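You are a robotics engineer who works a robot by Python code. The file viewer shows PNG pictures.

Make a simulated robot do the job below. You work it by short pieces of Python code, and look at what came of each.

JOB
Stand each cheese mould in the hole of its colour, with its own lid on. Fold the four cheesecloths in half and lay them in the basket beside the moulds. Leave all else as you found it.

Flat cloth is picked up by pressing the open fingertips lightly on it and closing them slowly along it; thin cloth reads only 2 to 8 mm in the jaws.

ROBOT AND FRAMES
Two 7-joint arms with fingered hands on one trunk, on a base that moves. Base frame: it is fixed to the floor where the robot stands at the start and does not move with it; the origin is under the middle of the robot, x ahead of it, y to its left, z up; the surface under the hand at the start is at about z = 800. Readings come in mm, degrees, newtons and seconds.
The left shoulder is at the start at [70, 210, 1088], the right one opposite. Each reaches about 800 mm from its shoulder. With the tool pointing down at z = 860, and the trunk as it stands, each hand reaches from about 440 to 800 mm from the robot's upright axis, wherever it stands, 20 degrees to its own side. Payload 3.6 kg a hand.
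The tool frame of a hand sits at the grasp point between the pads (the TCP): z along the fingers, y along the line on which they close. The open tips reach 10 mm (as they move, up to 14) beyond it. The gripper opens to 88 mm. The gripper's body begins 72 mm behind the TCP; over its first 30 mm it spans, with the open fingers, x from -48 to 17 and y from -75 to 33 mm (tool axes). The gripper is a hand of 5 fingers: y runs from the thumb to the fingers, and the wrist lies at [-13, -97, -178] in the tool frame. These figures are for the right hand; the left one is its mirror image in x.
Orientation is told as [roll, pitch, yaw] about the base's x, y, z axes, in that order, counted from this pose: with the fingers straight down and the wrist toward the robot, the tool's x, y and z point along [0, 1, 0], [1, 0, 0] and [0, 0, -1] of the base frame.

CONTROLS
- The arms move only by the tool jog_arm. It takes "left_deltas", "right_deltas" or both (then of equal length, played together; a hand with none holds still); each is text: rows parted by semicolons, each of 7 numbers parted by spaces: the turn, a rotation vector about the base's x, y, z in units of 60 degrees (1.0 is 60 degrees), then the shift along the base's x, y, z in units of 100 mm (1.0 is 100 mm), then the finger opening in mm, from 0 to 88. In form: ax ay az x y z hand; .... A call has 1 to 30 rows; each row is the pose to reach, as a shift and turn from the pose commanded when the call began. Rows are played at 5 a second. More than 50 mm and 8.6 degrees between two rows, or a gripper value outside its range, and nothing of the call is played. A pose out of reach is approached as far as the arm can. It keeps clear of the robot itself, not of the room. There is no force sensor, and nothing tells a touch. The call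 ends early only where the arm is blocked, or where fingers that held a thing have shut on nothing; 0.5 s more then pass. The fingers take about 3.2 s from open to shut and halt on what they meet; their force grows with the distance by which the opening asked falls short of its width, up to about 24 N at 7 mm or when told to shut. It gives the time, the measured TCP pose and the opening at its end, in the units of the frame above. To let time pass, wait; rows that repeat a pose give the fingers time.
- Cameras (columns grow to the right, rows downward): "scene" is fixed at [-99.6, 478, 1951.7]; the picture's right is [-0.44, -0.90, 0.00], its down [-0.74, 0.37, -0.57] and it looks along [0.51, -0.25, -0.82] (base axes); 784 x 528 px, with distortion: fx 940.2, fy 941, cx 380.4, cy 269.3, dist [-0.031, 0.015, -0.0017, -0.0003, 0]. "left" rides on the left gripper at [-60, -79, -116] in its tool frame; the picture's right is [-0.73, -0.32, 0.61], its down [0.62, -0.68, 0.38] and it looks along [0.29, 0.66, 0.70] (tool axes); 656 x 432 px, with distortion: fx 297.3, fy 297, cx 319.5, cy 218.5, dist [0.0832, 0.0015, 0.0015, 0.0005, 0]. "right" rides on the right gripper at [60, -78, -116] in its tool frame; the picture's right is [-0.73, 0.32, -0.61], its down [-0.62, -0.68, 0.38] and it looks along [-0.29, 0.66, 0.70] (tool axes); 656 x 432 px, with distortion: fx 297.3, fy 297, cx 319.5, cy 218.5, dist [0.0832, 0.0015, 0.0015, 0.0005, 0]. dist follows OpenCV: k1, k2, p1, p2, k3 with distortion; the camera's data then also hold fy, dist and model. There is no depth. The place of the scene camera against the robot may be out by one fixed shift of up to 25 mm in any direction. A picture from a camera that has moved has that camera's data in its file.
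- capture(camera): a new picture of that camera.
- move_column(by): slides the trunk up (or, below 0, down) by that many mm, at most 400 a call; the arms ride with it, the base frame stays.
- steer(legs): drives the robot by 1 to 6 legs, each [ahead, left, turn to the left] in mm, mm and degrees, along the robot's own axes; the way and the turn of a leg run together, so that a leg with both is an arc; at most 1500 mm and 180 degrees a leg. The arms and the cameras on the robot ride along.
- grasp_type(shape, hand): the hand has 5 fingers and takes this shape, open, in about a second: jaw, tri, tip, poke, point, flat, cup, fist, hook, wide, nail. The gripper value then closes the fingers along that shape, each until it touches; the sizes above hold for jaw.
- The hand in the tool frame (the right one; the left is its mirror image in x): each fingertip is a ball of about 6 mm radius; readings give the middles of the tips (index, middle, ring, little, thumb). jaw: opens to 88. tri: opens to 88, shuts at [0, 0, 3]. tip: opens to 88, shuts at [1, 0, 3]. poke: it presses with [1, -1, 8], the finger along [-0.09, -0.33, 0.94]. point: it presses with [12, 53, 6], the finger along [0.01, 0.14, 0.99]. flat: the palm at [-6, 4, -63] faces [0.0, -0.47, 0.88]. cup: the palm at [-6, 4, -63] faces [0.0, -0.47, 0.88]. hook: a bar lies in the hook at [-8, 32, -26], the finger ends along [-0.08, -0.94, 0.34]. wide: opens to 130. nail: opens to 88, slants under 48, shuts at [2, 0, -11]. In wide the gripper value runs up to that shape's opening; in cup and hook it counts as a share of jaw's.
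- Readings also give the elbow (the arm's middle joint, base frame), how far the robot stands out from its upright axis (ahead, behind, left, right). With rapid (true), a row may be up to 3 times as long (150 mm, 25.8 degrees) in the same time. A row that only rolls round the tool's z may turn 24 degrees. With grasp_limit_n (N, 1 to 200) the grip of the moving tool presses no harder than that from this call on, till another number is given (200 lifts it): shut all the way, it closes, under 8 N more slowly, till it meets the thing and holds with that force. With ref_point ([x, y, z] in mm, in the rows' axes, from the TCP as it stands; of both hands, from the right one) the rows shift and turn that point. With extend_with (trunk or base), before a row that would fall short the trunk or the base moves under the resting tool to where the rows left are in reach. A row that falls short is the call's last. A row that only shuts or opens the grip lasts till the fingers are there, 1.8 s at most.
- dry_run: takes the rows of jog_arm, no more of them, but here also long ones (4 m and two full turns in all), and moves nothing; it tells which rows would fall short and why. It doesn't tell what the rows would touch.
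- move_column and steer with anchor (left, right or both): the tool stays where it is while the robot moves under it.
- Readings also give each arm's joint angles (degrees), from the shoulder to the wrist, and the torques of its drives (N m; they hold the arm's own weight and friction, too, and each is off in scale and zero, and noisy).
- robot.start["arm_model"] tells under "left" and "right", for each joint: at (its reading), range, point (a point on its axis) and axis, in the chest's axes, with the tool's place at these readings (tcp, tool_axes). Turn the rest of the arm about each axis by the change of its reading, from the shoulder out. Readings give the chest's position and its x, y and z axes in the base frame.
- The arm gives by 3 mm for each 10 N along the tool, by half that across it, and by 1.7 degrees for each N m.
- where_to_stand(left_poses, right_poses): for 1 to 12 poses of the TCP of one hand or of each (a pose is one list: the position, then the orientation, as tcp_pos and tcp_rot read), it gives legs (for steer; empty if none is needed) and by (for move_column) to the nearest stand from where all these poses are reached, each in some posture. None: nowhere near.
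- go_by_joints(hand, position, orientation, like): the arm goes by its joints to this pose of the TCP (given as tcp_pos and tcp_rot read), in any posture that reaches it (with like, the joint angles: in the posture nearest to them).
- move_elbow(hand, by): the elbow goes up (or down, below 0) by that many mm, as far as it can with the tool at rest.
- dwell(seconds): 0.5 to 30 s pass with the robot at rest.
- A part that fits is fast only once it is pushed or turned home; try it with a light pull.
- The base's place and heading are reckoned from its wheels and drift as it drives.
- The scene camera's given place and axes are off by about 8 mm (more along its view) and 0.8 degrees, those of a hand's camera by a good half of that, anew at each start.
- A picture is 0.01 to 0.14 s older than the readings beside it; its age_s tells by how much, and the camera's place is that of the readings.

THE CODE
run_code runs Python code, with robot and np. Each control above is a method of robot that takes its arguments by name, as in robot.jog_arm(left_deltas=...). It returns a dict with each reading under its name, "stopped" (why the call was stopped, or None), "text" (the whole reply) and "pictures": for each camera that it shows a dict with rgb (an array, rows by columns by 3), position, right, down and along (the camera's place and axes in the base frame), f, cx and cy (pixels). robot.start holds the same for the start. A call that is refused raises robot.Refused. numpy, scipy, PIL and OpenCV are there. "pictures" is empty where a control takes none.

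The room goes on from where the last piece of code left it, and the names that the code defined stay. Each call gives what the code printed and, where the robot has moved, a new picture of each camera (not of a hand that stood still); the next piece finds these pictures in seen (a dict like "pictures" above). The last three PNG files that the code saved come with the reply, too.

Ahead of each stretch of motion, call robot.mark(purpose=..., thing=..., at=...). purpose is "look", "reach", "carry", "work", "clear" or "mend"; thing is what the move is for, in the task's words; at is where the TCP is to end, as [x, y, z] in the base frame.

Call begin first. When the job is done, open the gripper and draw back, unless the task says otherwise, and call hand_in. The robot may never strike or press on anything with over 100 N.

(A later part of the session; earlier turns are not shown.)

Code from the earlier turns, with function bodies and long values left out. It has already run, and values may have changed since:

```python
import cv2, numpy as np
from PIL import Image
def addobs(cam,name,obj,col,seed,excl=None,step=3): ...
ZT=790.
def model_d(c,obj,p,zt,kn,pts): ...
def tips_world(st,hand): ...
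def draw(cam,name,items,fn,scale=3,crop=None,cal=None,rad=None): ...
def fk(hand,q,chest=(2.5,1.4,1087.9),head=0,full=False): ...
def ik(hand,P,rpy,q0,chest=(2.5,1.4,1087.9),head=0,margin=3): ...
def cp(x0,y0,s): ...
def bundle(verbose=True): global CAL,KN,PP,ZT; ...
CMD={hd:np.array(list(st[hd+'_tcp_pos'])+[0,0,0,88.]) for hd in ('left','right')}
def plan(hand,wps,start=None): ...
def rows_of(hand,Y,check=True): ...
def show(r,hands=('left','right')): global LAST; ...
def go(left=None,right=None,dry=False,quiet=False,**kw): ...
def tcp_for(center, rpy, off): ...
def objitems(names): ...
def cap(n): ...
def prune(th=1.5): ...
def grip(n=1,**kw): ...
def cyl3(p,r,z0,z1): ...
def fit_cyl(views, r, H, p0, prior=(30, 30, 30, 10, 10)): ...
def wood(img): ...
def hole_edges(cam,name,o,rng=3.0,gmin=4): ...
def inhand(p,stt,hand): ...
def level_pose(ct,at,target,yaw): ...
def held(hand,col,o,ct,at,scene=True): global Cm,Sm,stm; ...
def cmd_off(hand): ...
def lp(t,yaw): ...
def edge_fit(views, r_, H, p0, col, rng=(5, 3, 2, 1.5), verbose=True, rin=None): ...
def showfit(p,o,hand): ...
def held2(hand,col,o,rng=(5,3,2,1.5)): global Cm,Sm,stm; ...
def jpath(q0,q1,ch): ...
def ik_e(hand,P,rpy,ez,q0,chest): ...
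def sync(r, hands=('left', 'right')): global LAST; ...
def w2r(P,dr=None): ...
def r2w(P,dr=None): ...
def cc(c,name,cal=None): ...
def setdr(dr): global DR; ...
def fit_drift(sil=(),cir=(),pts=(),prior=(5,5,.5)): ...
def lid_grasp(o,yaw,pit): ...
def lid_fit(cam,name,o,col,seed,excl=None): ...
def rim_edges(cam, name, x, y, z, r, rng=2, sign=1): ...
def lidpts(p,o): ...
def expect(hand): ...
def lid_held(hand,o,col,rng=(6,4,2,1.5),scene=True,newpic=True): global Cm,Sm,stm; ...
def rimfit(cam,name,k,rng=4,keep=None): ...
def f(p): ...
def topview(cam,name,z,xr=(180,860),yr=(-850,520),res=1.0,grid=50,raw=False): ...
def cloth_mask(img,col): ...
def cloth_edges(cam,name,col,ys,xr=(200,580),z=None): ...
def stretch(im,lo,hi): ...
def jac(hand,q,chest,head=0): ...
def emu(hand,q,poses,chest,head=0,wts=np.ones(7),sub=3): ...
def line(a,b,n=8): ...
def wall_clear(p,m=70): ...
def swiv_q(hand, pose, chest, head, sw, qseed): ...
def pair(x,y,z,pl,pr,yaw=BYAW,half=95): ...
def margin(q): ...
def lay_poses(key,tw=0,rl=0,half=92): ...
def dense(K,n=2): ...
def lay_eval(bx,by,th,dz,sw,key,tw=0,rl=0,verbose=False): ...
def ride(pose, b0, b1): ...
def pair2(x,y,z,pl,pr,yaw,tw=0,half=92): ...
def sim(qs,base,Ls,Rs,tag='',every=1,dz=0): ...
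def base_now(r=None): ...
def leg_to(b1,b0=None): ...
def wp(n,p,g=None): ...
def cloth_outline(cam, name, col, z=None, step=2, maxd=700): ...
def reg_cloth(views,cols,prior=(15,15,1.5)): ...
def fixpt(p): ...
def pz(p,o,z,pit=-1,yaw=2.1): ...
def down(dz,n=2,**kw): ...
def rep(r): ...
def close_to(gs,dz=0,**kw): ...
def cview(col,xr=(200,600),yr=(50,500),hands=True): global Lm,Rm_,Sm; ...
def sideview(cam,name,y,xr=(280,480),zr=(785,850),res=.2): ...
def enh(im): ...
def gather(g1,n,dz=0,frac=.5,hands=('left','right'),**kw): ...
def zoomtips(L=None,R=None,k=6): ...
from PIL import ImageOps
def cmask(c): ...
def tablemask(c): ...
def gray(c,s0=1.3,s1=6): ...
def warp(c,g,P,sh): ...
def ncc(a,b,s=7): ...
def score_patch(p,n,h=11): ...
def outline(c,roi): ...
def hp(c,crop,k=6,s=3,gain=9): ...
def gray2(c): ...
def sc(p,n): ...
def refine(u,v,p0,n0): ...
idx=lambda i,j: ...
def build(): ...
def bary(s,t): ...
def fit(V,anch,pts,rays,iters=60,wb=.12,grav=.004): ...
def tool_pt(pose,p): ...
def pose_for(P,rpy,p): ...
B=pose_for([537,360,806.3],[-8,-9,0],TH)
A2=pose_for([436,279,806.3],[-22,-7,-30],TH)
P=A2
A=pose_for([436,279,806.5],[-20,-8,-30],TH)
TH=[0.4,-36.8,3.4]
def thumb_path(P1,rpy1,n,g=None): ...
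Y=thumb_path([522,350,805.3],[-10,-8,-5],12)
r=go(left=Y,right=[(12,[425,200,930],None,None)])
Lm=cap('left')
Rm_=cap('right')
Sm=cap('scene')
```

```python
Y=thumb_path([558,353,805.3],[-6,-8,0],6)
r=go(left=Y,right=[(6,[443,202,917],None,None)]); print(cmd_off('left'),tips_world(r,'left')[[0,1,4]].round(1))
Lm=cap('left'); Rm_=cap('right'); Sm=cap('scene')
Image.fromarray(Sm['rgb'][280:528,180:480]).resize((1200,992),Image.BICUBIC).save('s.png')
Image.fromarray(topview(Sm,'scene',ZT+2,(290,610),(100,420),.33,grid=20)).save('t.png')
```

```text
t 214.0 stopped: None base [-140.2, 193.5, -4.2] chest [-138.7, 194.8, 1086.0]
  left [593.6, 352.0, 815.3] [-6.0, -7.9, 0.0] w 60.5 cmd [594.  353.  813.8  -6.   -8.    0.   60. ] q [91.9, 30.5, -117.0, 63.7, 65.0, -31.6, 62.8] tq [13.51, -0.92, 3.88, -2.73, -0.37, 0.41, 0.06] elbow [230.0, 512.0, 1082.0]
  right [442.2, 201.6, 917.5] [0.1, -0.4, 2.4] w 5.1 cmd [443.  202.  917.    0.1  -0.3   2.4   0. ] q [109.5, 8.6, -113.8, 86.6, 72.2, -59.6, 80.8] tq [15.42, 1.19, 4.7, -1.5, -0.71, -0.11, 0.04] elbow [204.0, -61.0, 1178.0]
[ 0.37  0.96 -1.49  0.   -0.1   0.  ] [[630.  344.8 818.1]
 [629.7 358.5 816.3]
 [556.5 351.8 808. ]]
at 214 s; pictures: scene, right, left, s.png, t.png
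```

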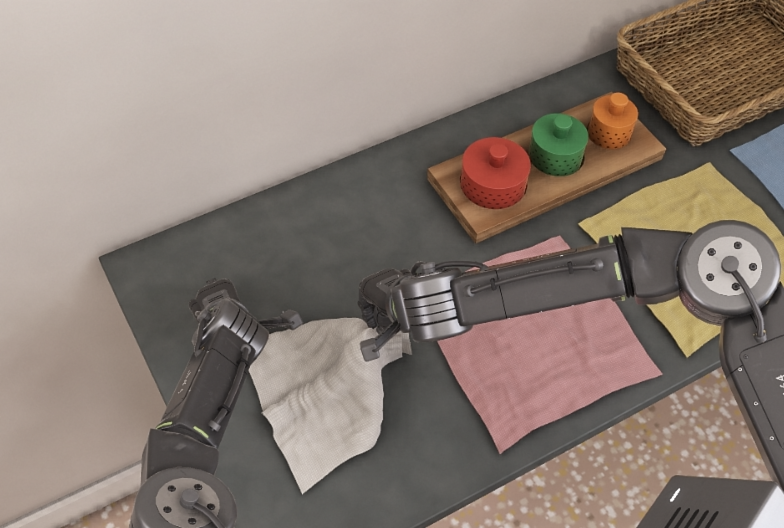

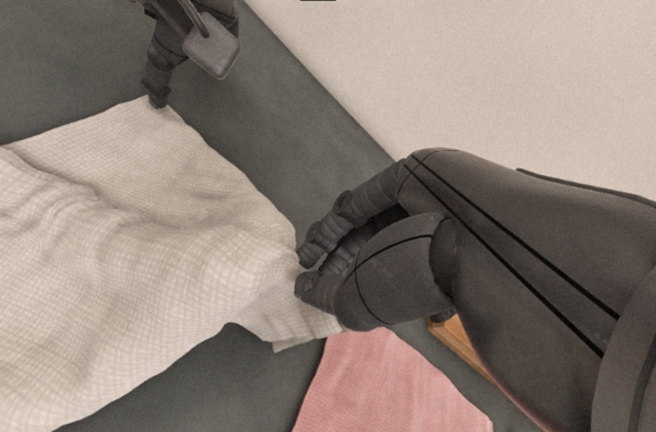

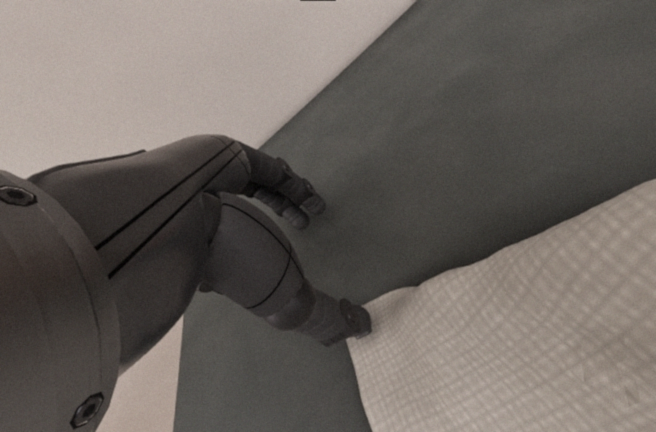

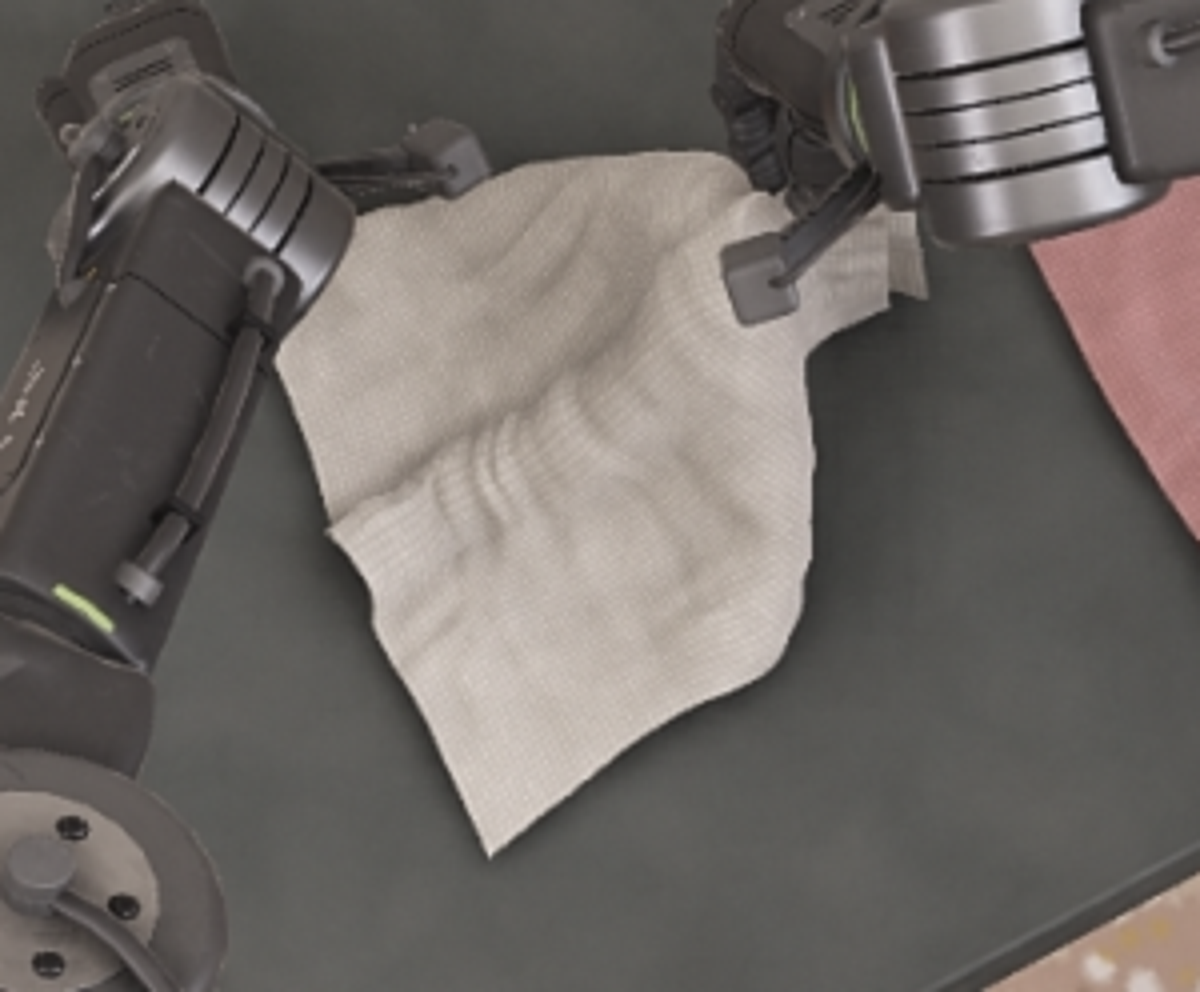

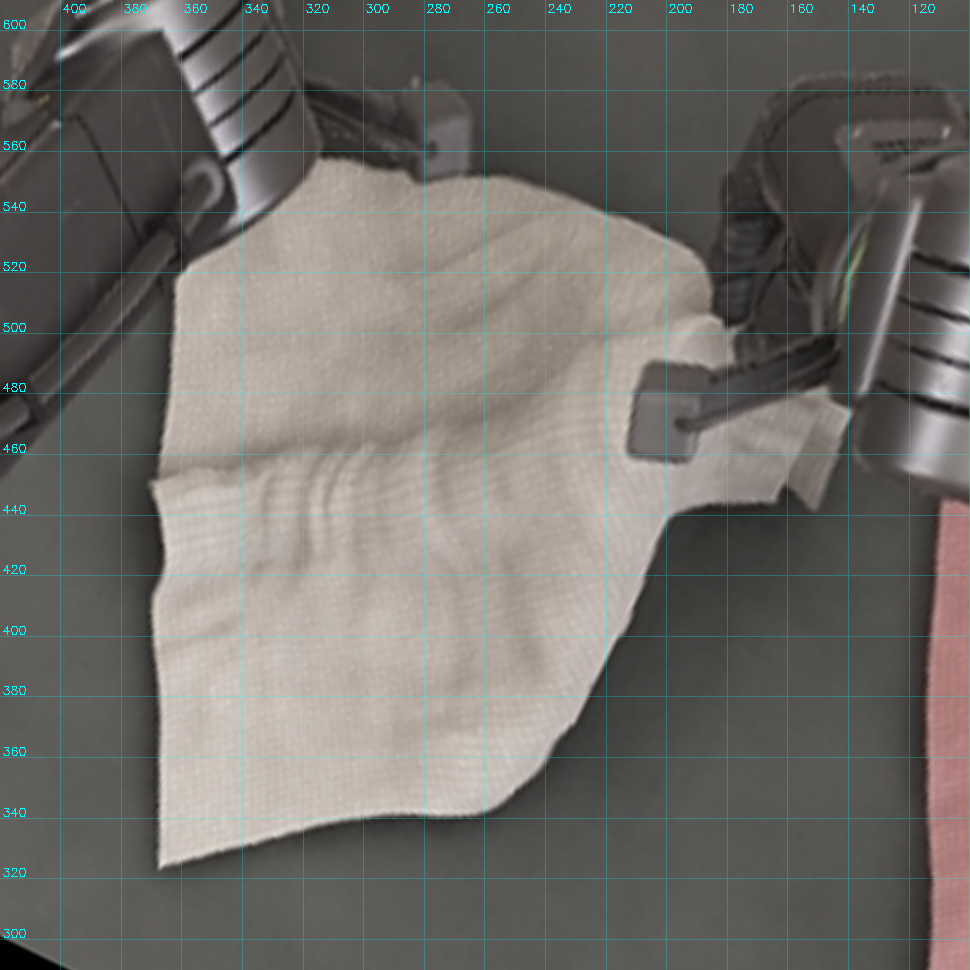

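```python
robot.mark(purpose='mend',thing='white cheesecloth: pinch its middle ridge with the left hand',at=[444,327,808])
Y=plan('left',[(3,[585,351,845],[-5,-7,0],55),(6,[460,331,858],[0,-2,0],42),(6,[444,327,807.5],[0,-1.5,0],42)])
r=go(left=Y); print(cmd_off('left'),tips_world(r,'left')[[0,1,4]].round(1),r['left_fingertips'])
Lm=cap('left'); Rm_=cap('right'); Sm=cap('scene')
ImageOps.autocontrast(Image.fromarray(Lm['rgb'][130:370,220:520]).resize((1200,960),Image.BICUBIC)).save('l.png')
ImageOps.autocontrast(Image.fromarray(Rm_['rgb'][60:300,0:300]).resize((1200,960),Image.BICUBIC)).save('r.png')
```

```text
t 217.7 stopped: None base [-140.1, 193.5, -4.2] chest [-139.1, 194.9, 1087.0]
  left [443.6, 325.9, 810.5] [0.2, -1.5, 0.0] w 40.8 cmd [444.  327.  807.5   0.   -1.5   0.   42. ] q [98.9, 41.3, -120.2, 104.2, 47.2, -55.5, 87.6] tq [9.79, -1.99, 3.5, -1.08, 0.13, 0.19, 0.02] elbow [202.0, 564.0, 1111.0]
[ 0.4  1.1 -3.  -0.2  0.   0. ] [[470.1 319.2 806.7]
 [470.6 332.7 808.5]
 [417.6 326.7 807.9]] [[-6.7, 26.4, 4.5], [6.8, 26.9, 2.7], [21.1, -6.2, -46.7], [30.3, -7.0, -52.2], [0.8, -26.1, 1.9]]
at 218 s; pictures: scene, left, l.png, r.png
```

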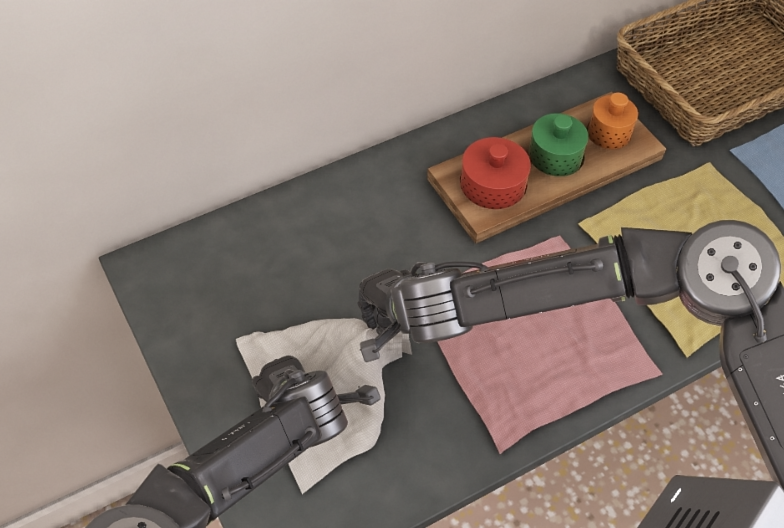

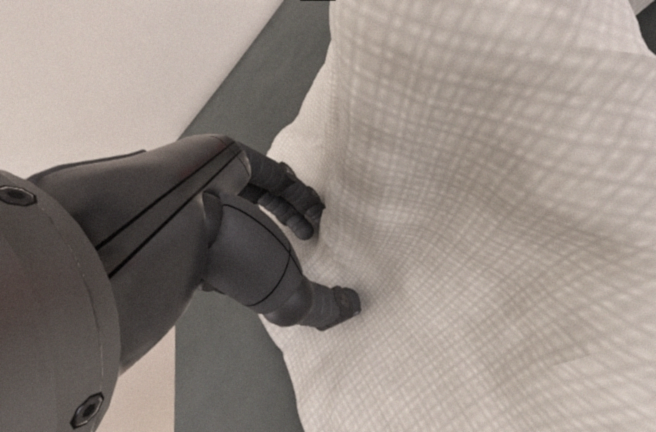

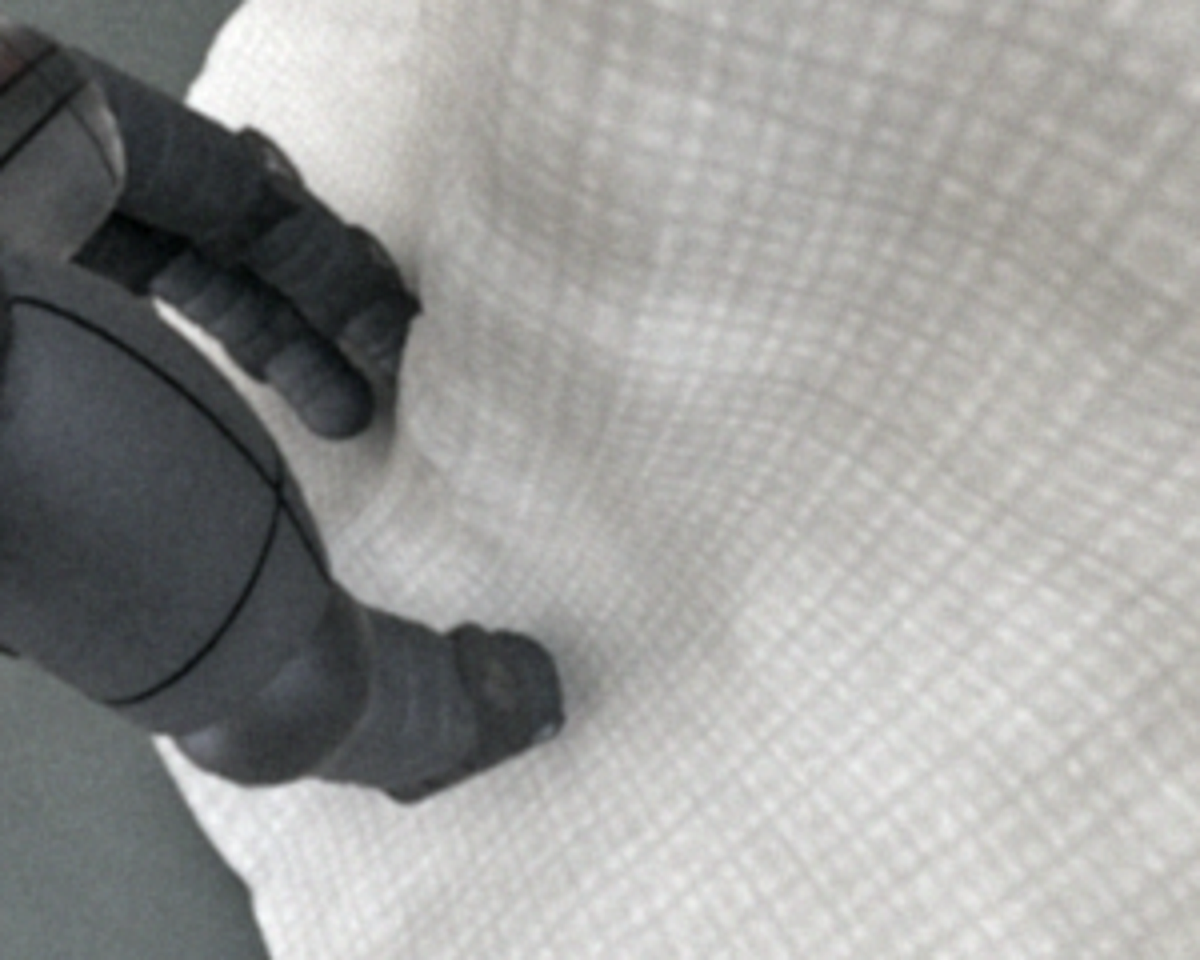

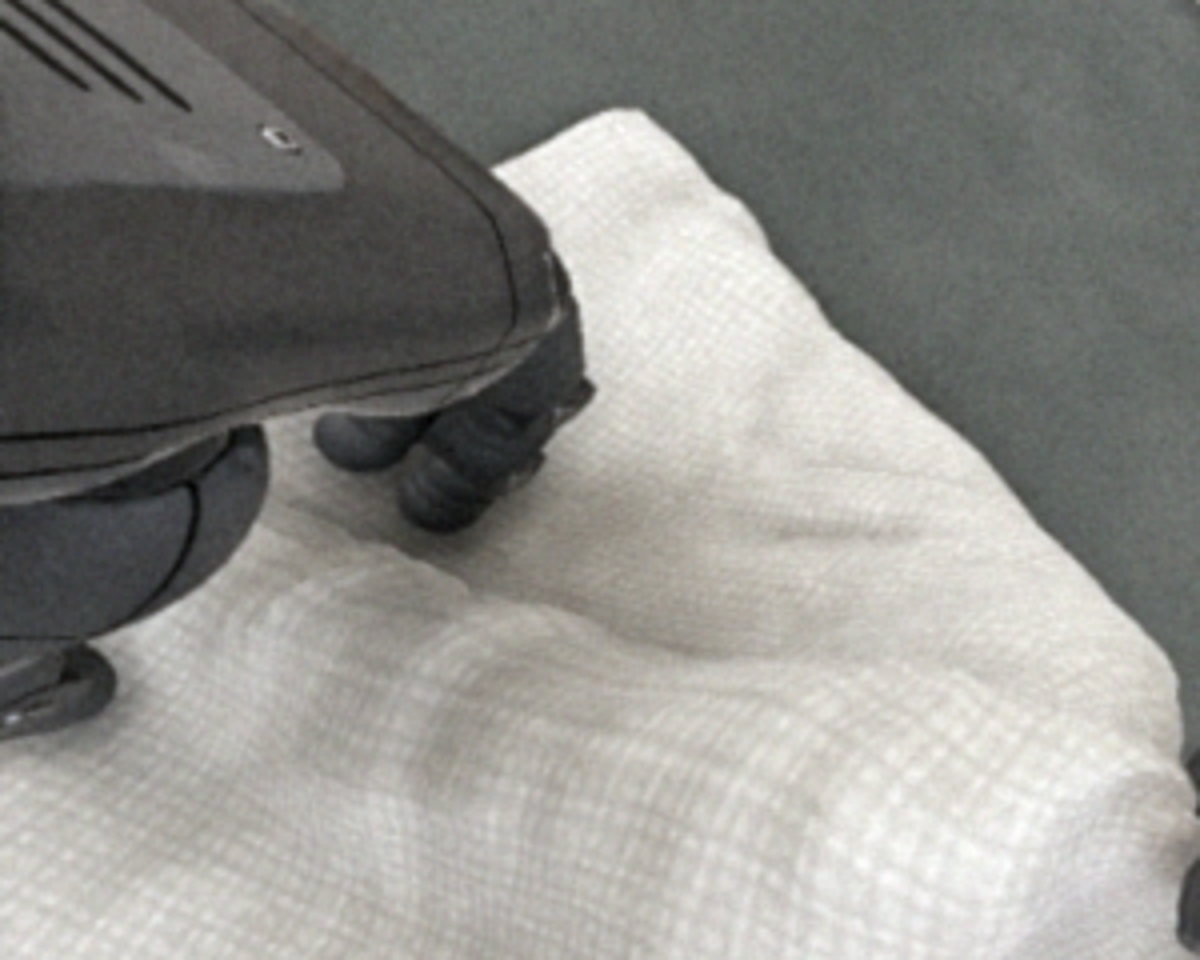

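```python
def lookL():
    global Lm,Rm_,Sm
    Lm=cap('left'); Rm_=cap('right'); Sm=cap('scene')
    ImageOps.autocontrast(Image.fromarray(Lm['rgb'][150:350,230:480]).resize((1000,800),Image.BICUBIC)).save('l.png')
    ImageOps.autocontrast(Image.fromarray(Rm_['rgb'][100:300,0:250]).resize((1000,800),Image.BICUBIC)).save('r.png')
r=gather(20,6,hands=('left',)); print(r['left_fingertips']); lookL()
```

```text
t 219.5
left [454.5, 326.1, 809.9] [0.3, -1.6, 0.1] w 15.0 off [ 0.5  0.9 -2.4 -0.3  0.1 -0.1] dtq [ 3.06 -0.2  -0.66 -1.67  0.29 -0.17 -0.11] tips [[467.1, 319.2, 807.7], [466.2, 333.4, 808.5], [444.8, 325.9, 808.0]]
right [441.8, 201.7, 917.0] [0.1, -0.4, 2.4] w 5.1 off [1.2 0.3 0.  0.  0.1 0. ] dtq [ 2.3   0.41  0.12 -0.81  0.1   0.11 -0.01] tips [[448.3, 208.8, 914.3], [450.6, 194.7, 913.2], [436.5, 202.9, 914.9]]
[[-6.9, 12.5, 2.5], [7.3, 11.7, 1.8], [21.3, -4.2, -52.6], [31.4, -4.6, -57.9], [-0.2, -9.7, 1.6]]
at 220 s; pictures: scene, left, l.png, r.png
```

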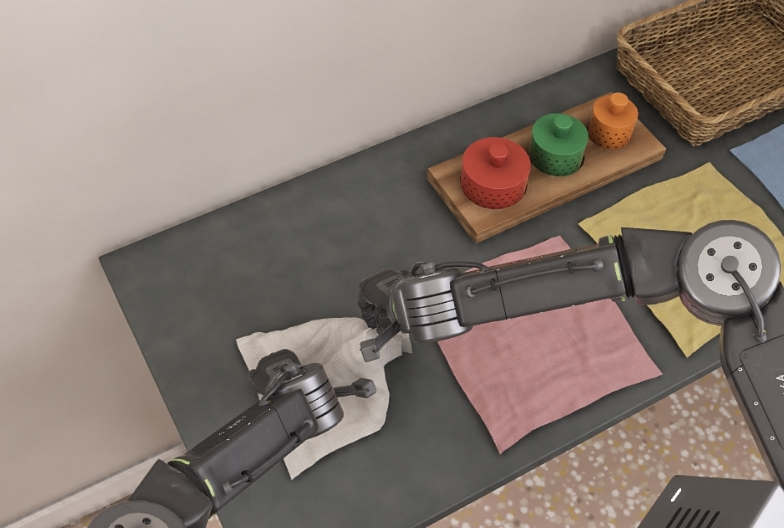

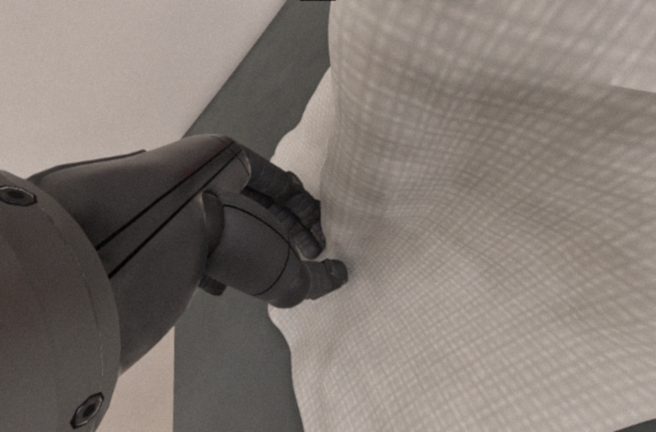

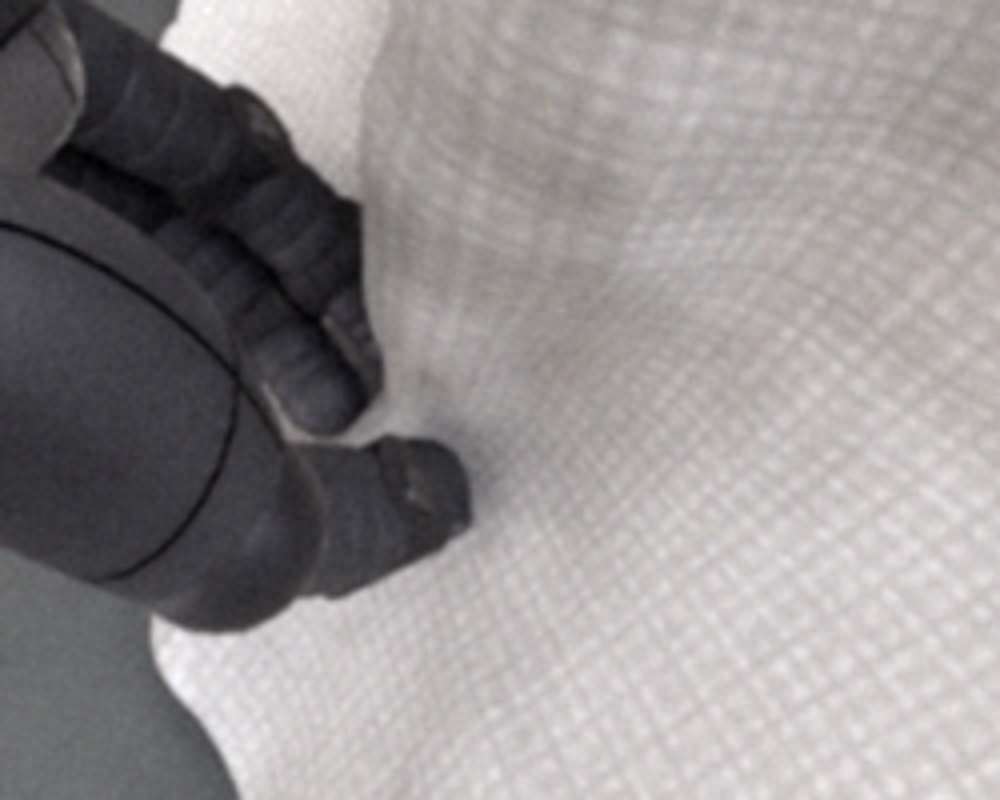

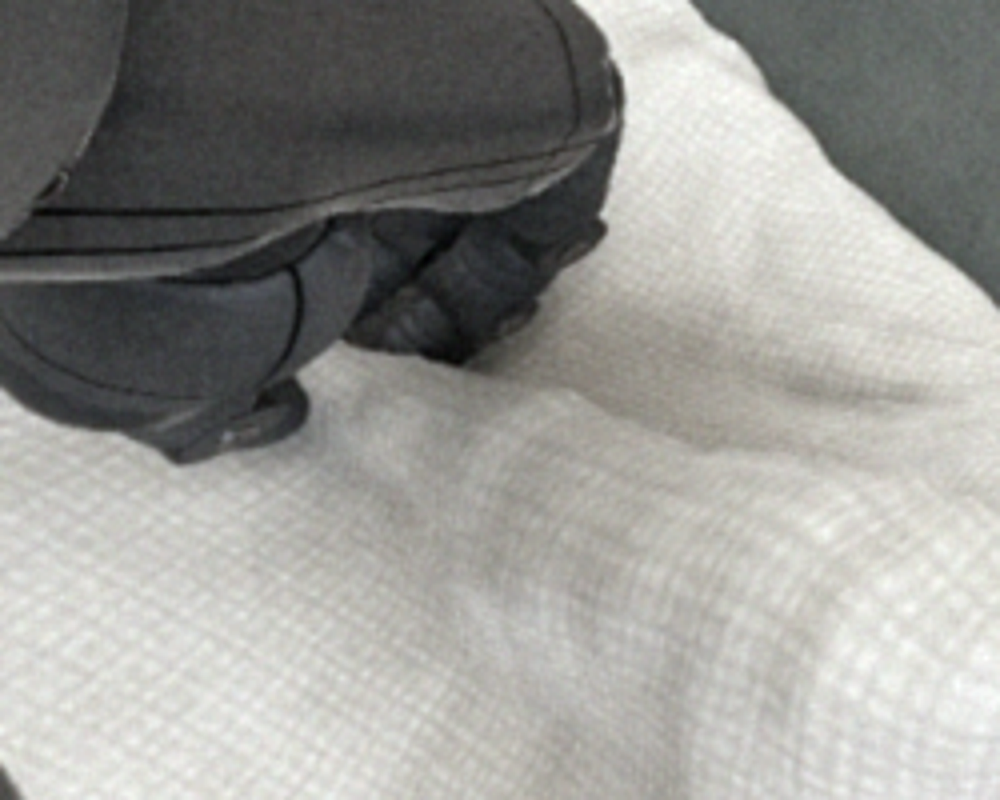

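```python
def gaps(r,hd):
    T=np.array(r[hd+'_fingertips']); return np.linalg.norm(T[:2]-T[4],axis=1).round(1)
r=gather(0,5,dz=0.6,frac=.15,hands=('left',)); print(r['left_fingertips'],gaps(r,'left'),gaps(r,'right')); lookL()
```

```text
t 221.4
left [457.3, 326.4, 809.5] [0.3, -1.6, 0.1] w 7.1 off [ 0.7  0.6 -1.4 -0.3  0.1 -0.1] dtq [ 3.39 -0.23 -0.01 -1.76  0.21 -0.05 -0.08] tips [[464.6, 319.5, 806.6], [464.0, 334.8, 808.7], [452.6, 327.2, 808.5]]
right [441.9, 202.1, 916.8] [0.1, -0.4, 2.4] w 5.1 off [ 1.1 -0.1  0.2  0.   0.1  0. ] dtq [ 2.66  1.42  0.56 -1.64  0.02  0.07 -0.04] tips [[449.2, 209.2, 913.3], [449.6, 194.3, 914.8], [436.6, 203.3, 914.7]]
[[-6.9, 7.2, 3.1], [8.4, 6.7, 1.0], [21.0, -5.8, -52.8], [30.8, -6.1, -58.0], [0.8, -4.7, 0.9]] [14.3 13.7] [14.1 15.9]
at 221 s; pictures: scene, left, l.png, r.png
```

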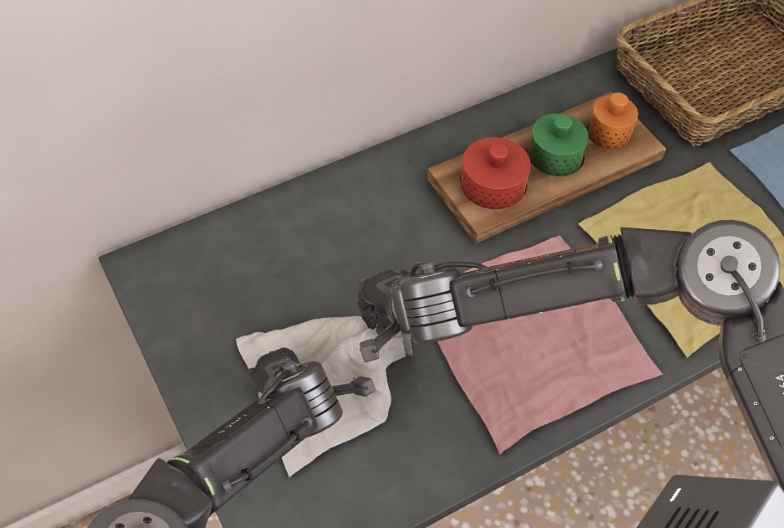

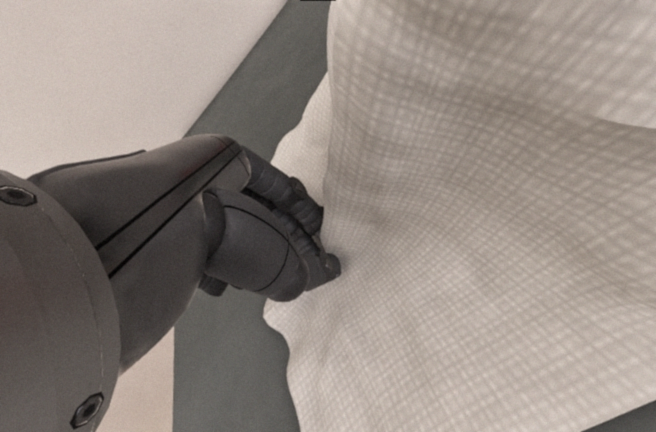

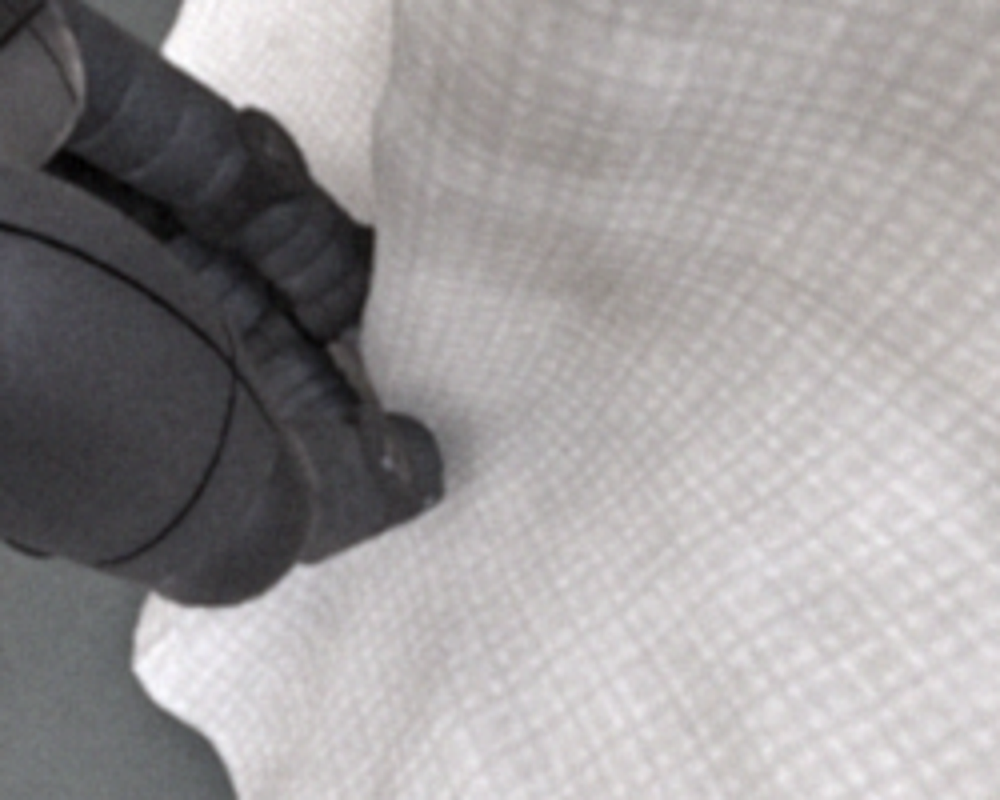

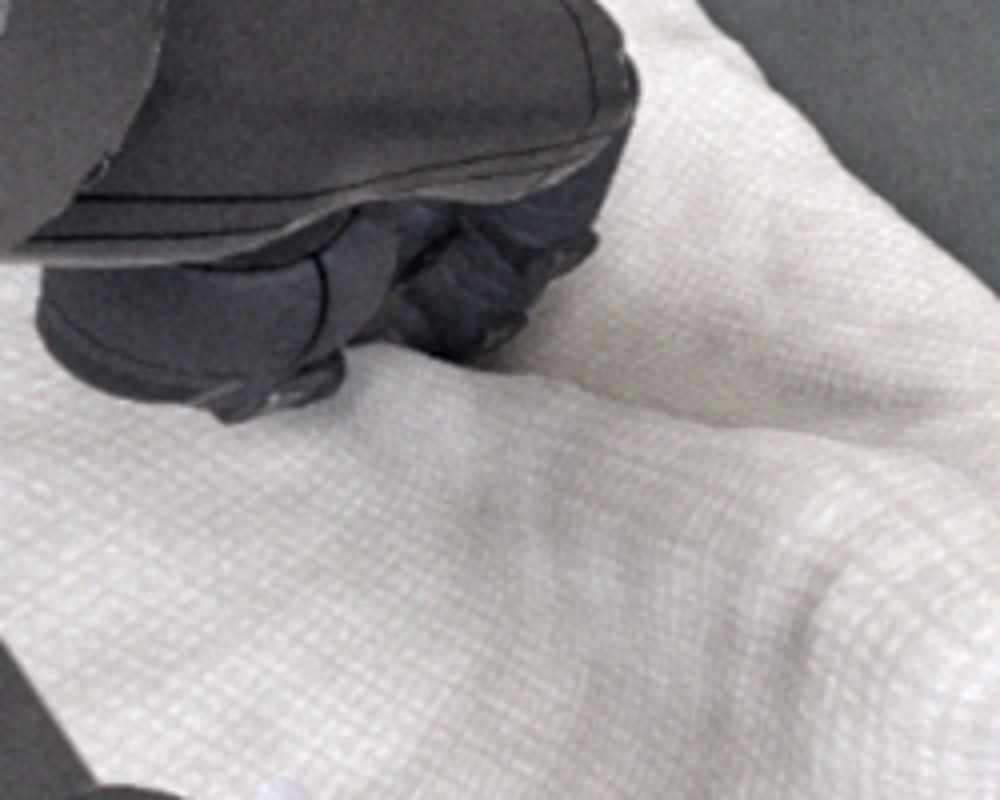

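```python
robot.mark(purpose='work',thing='white cheesecloth: lift by its middle so it folds in half',at=[440,366,955])
r=go(left=[(5,[456,335,833],None,None)],quiet=True); rep(r); print(r['left_fingertips'],gaps(r,'left'),gaps(r,'right')); lookL()
```

```text
left [455.8, 333.9, 833.7] [0.2, -1.6, 0.1] w 6.8 off [ 0.2  1.1 -0.7 -0.2  0.1 -0.1] dtq [ 4.58  0.26  0.74 -1.27  0.01 -0.06  0.01] tips [[463.1, 327.0, 830.8], [463.2, 341.7, 830.9], [451.1, 334.7, 832.7]]
right [442.1, 201.9, 916.9] [0.1, -0.4, 2.4] w 5.1 off [0.9 0.1 0.1 0.  0.1 0. ] dtq [ 2.47  0.43  0.35 -1.36  0.08  0.14  0.01] tips [[449.4, 209.0, 913.4], [449.8, 194.1, 914.9], [436.8, 203.1, 914.8]]
[[-6.9, 7.2, 3.1], [7.8, 7.3, 3.0], [21.0, -3.7, -54.6], [31.3, -5.5, -59.0], [0.8, -4.7, 0.9]] [14.3 14.1] [14.1 15.9]
at 223 s; pictures: scene, left, l.png, r.png
```

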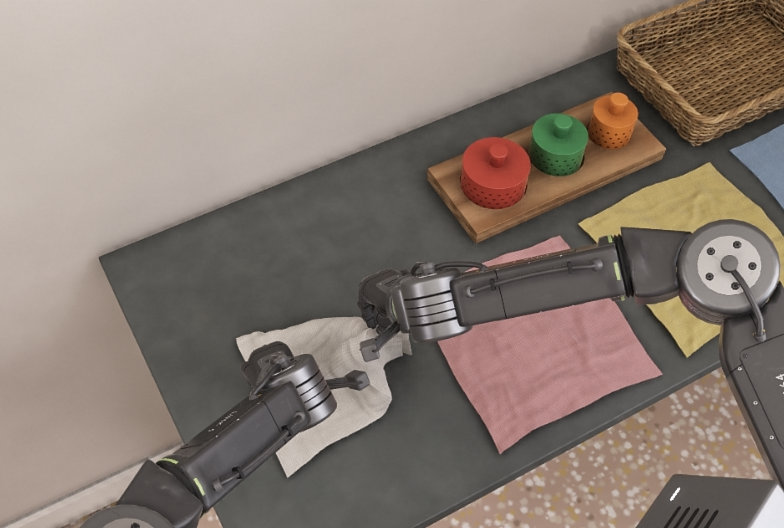

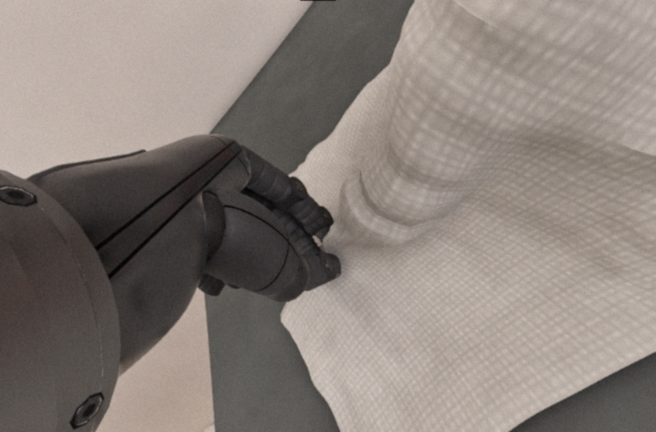

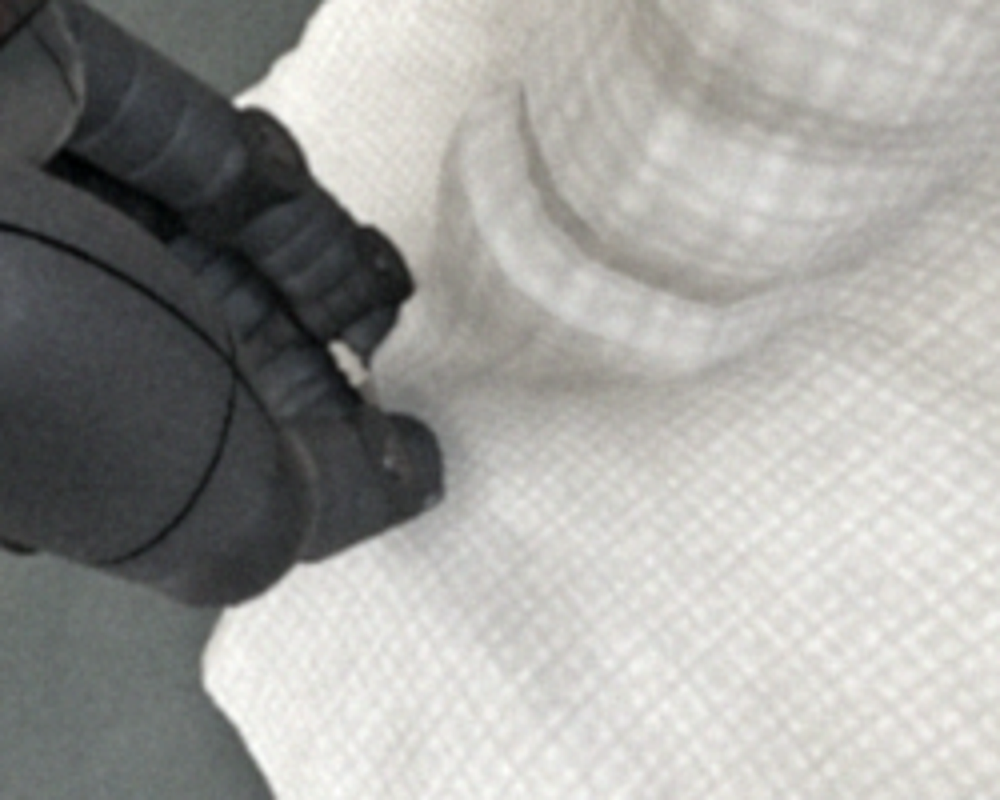

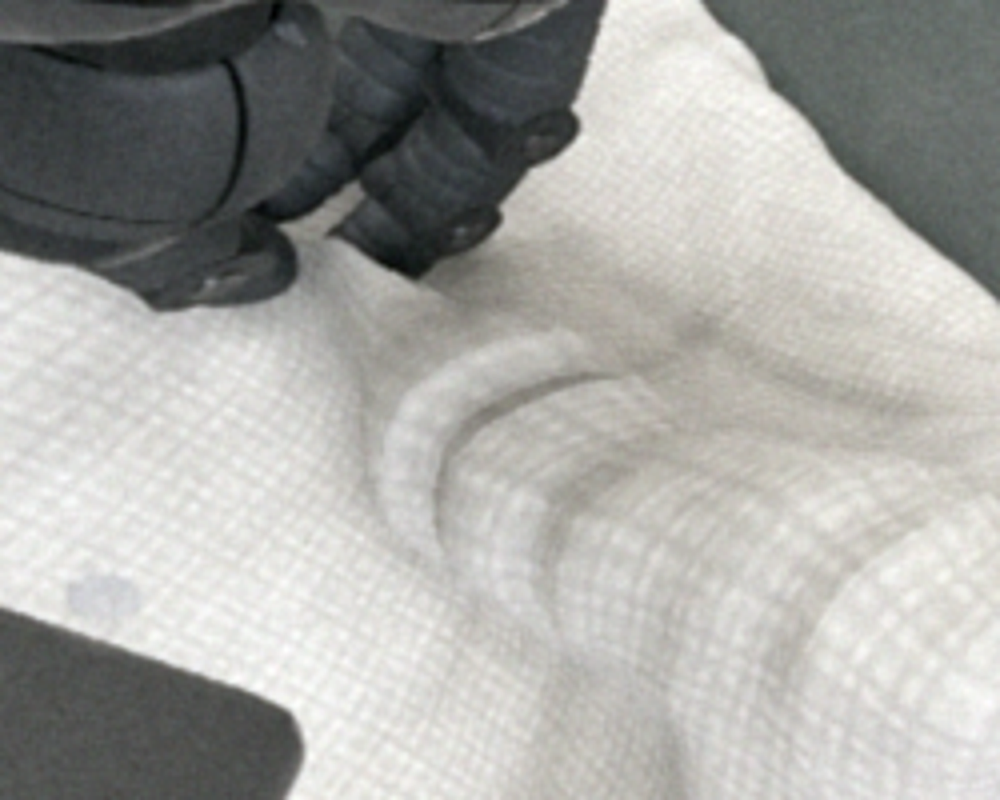

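```python
r=go(left=[(12,[440,367,955],[0,-1,2.3],None)],right=[(12,[447,191,955],None,None)]); print(gaps(r,'left'),gaps(r,'right'))
Lm=cap('left'); Rm_=cap('right'); Sm=cap('scene')
Image.fromarray(Sm['rgb'][240:500,170:480]).resize((1240,1040),Image.BICUBIC).save('s.png')
```

```text
t 225.7 stopped: None base [-140.1, 193.5, -4.2] chest [-138.5, 195.2, 1087.5]
  left [439.6, 365.6, 955.8] [0.1, -0.9, 2.4] w 6.5 cmd [440.  367.  955.    0.   -1.    2.3   0. ] q [117.5, 49.7, -116.6, 108.6, 68.6, -64.0, 71.7] tq [11.33, -1.62, 5.2, -3.14, -0.49, -0.34, -0.05] elbow [158.0, 601.0, 1177.0]
  right [446.2, 191.8, 954.9] [0.1, -0.4, 2.4] w 5.1 cmd [447.  191.  955.    0.1  -0.3   2.4   0. ] q [112.1, 10.8, -111.1, 86.2, 75.9, -61.7, 76.1] tq [14.96, 2.34, 4.58, -2.87, -0.81, -0.53, -0.14] elbow [197.0, -72.0, 1193.0]
[14.2 13. ] [14.1 14.7]
at 226 s; pictures: scene, right, left, s.png
```

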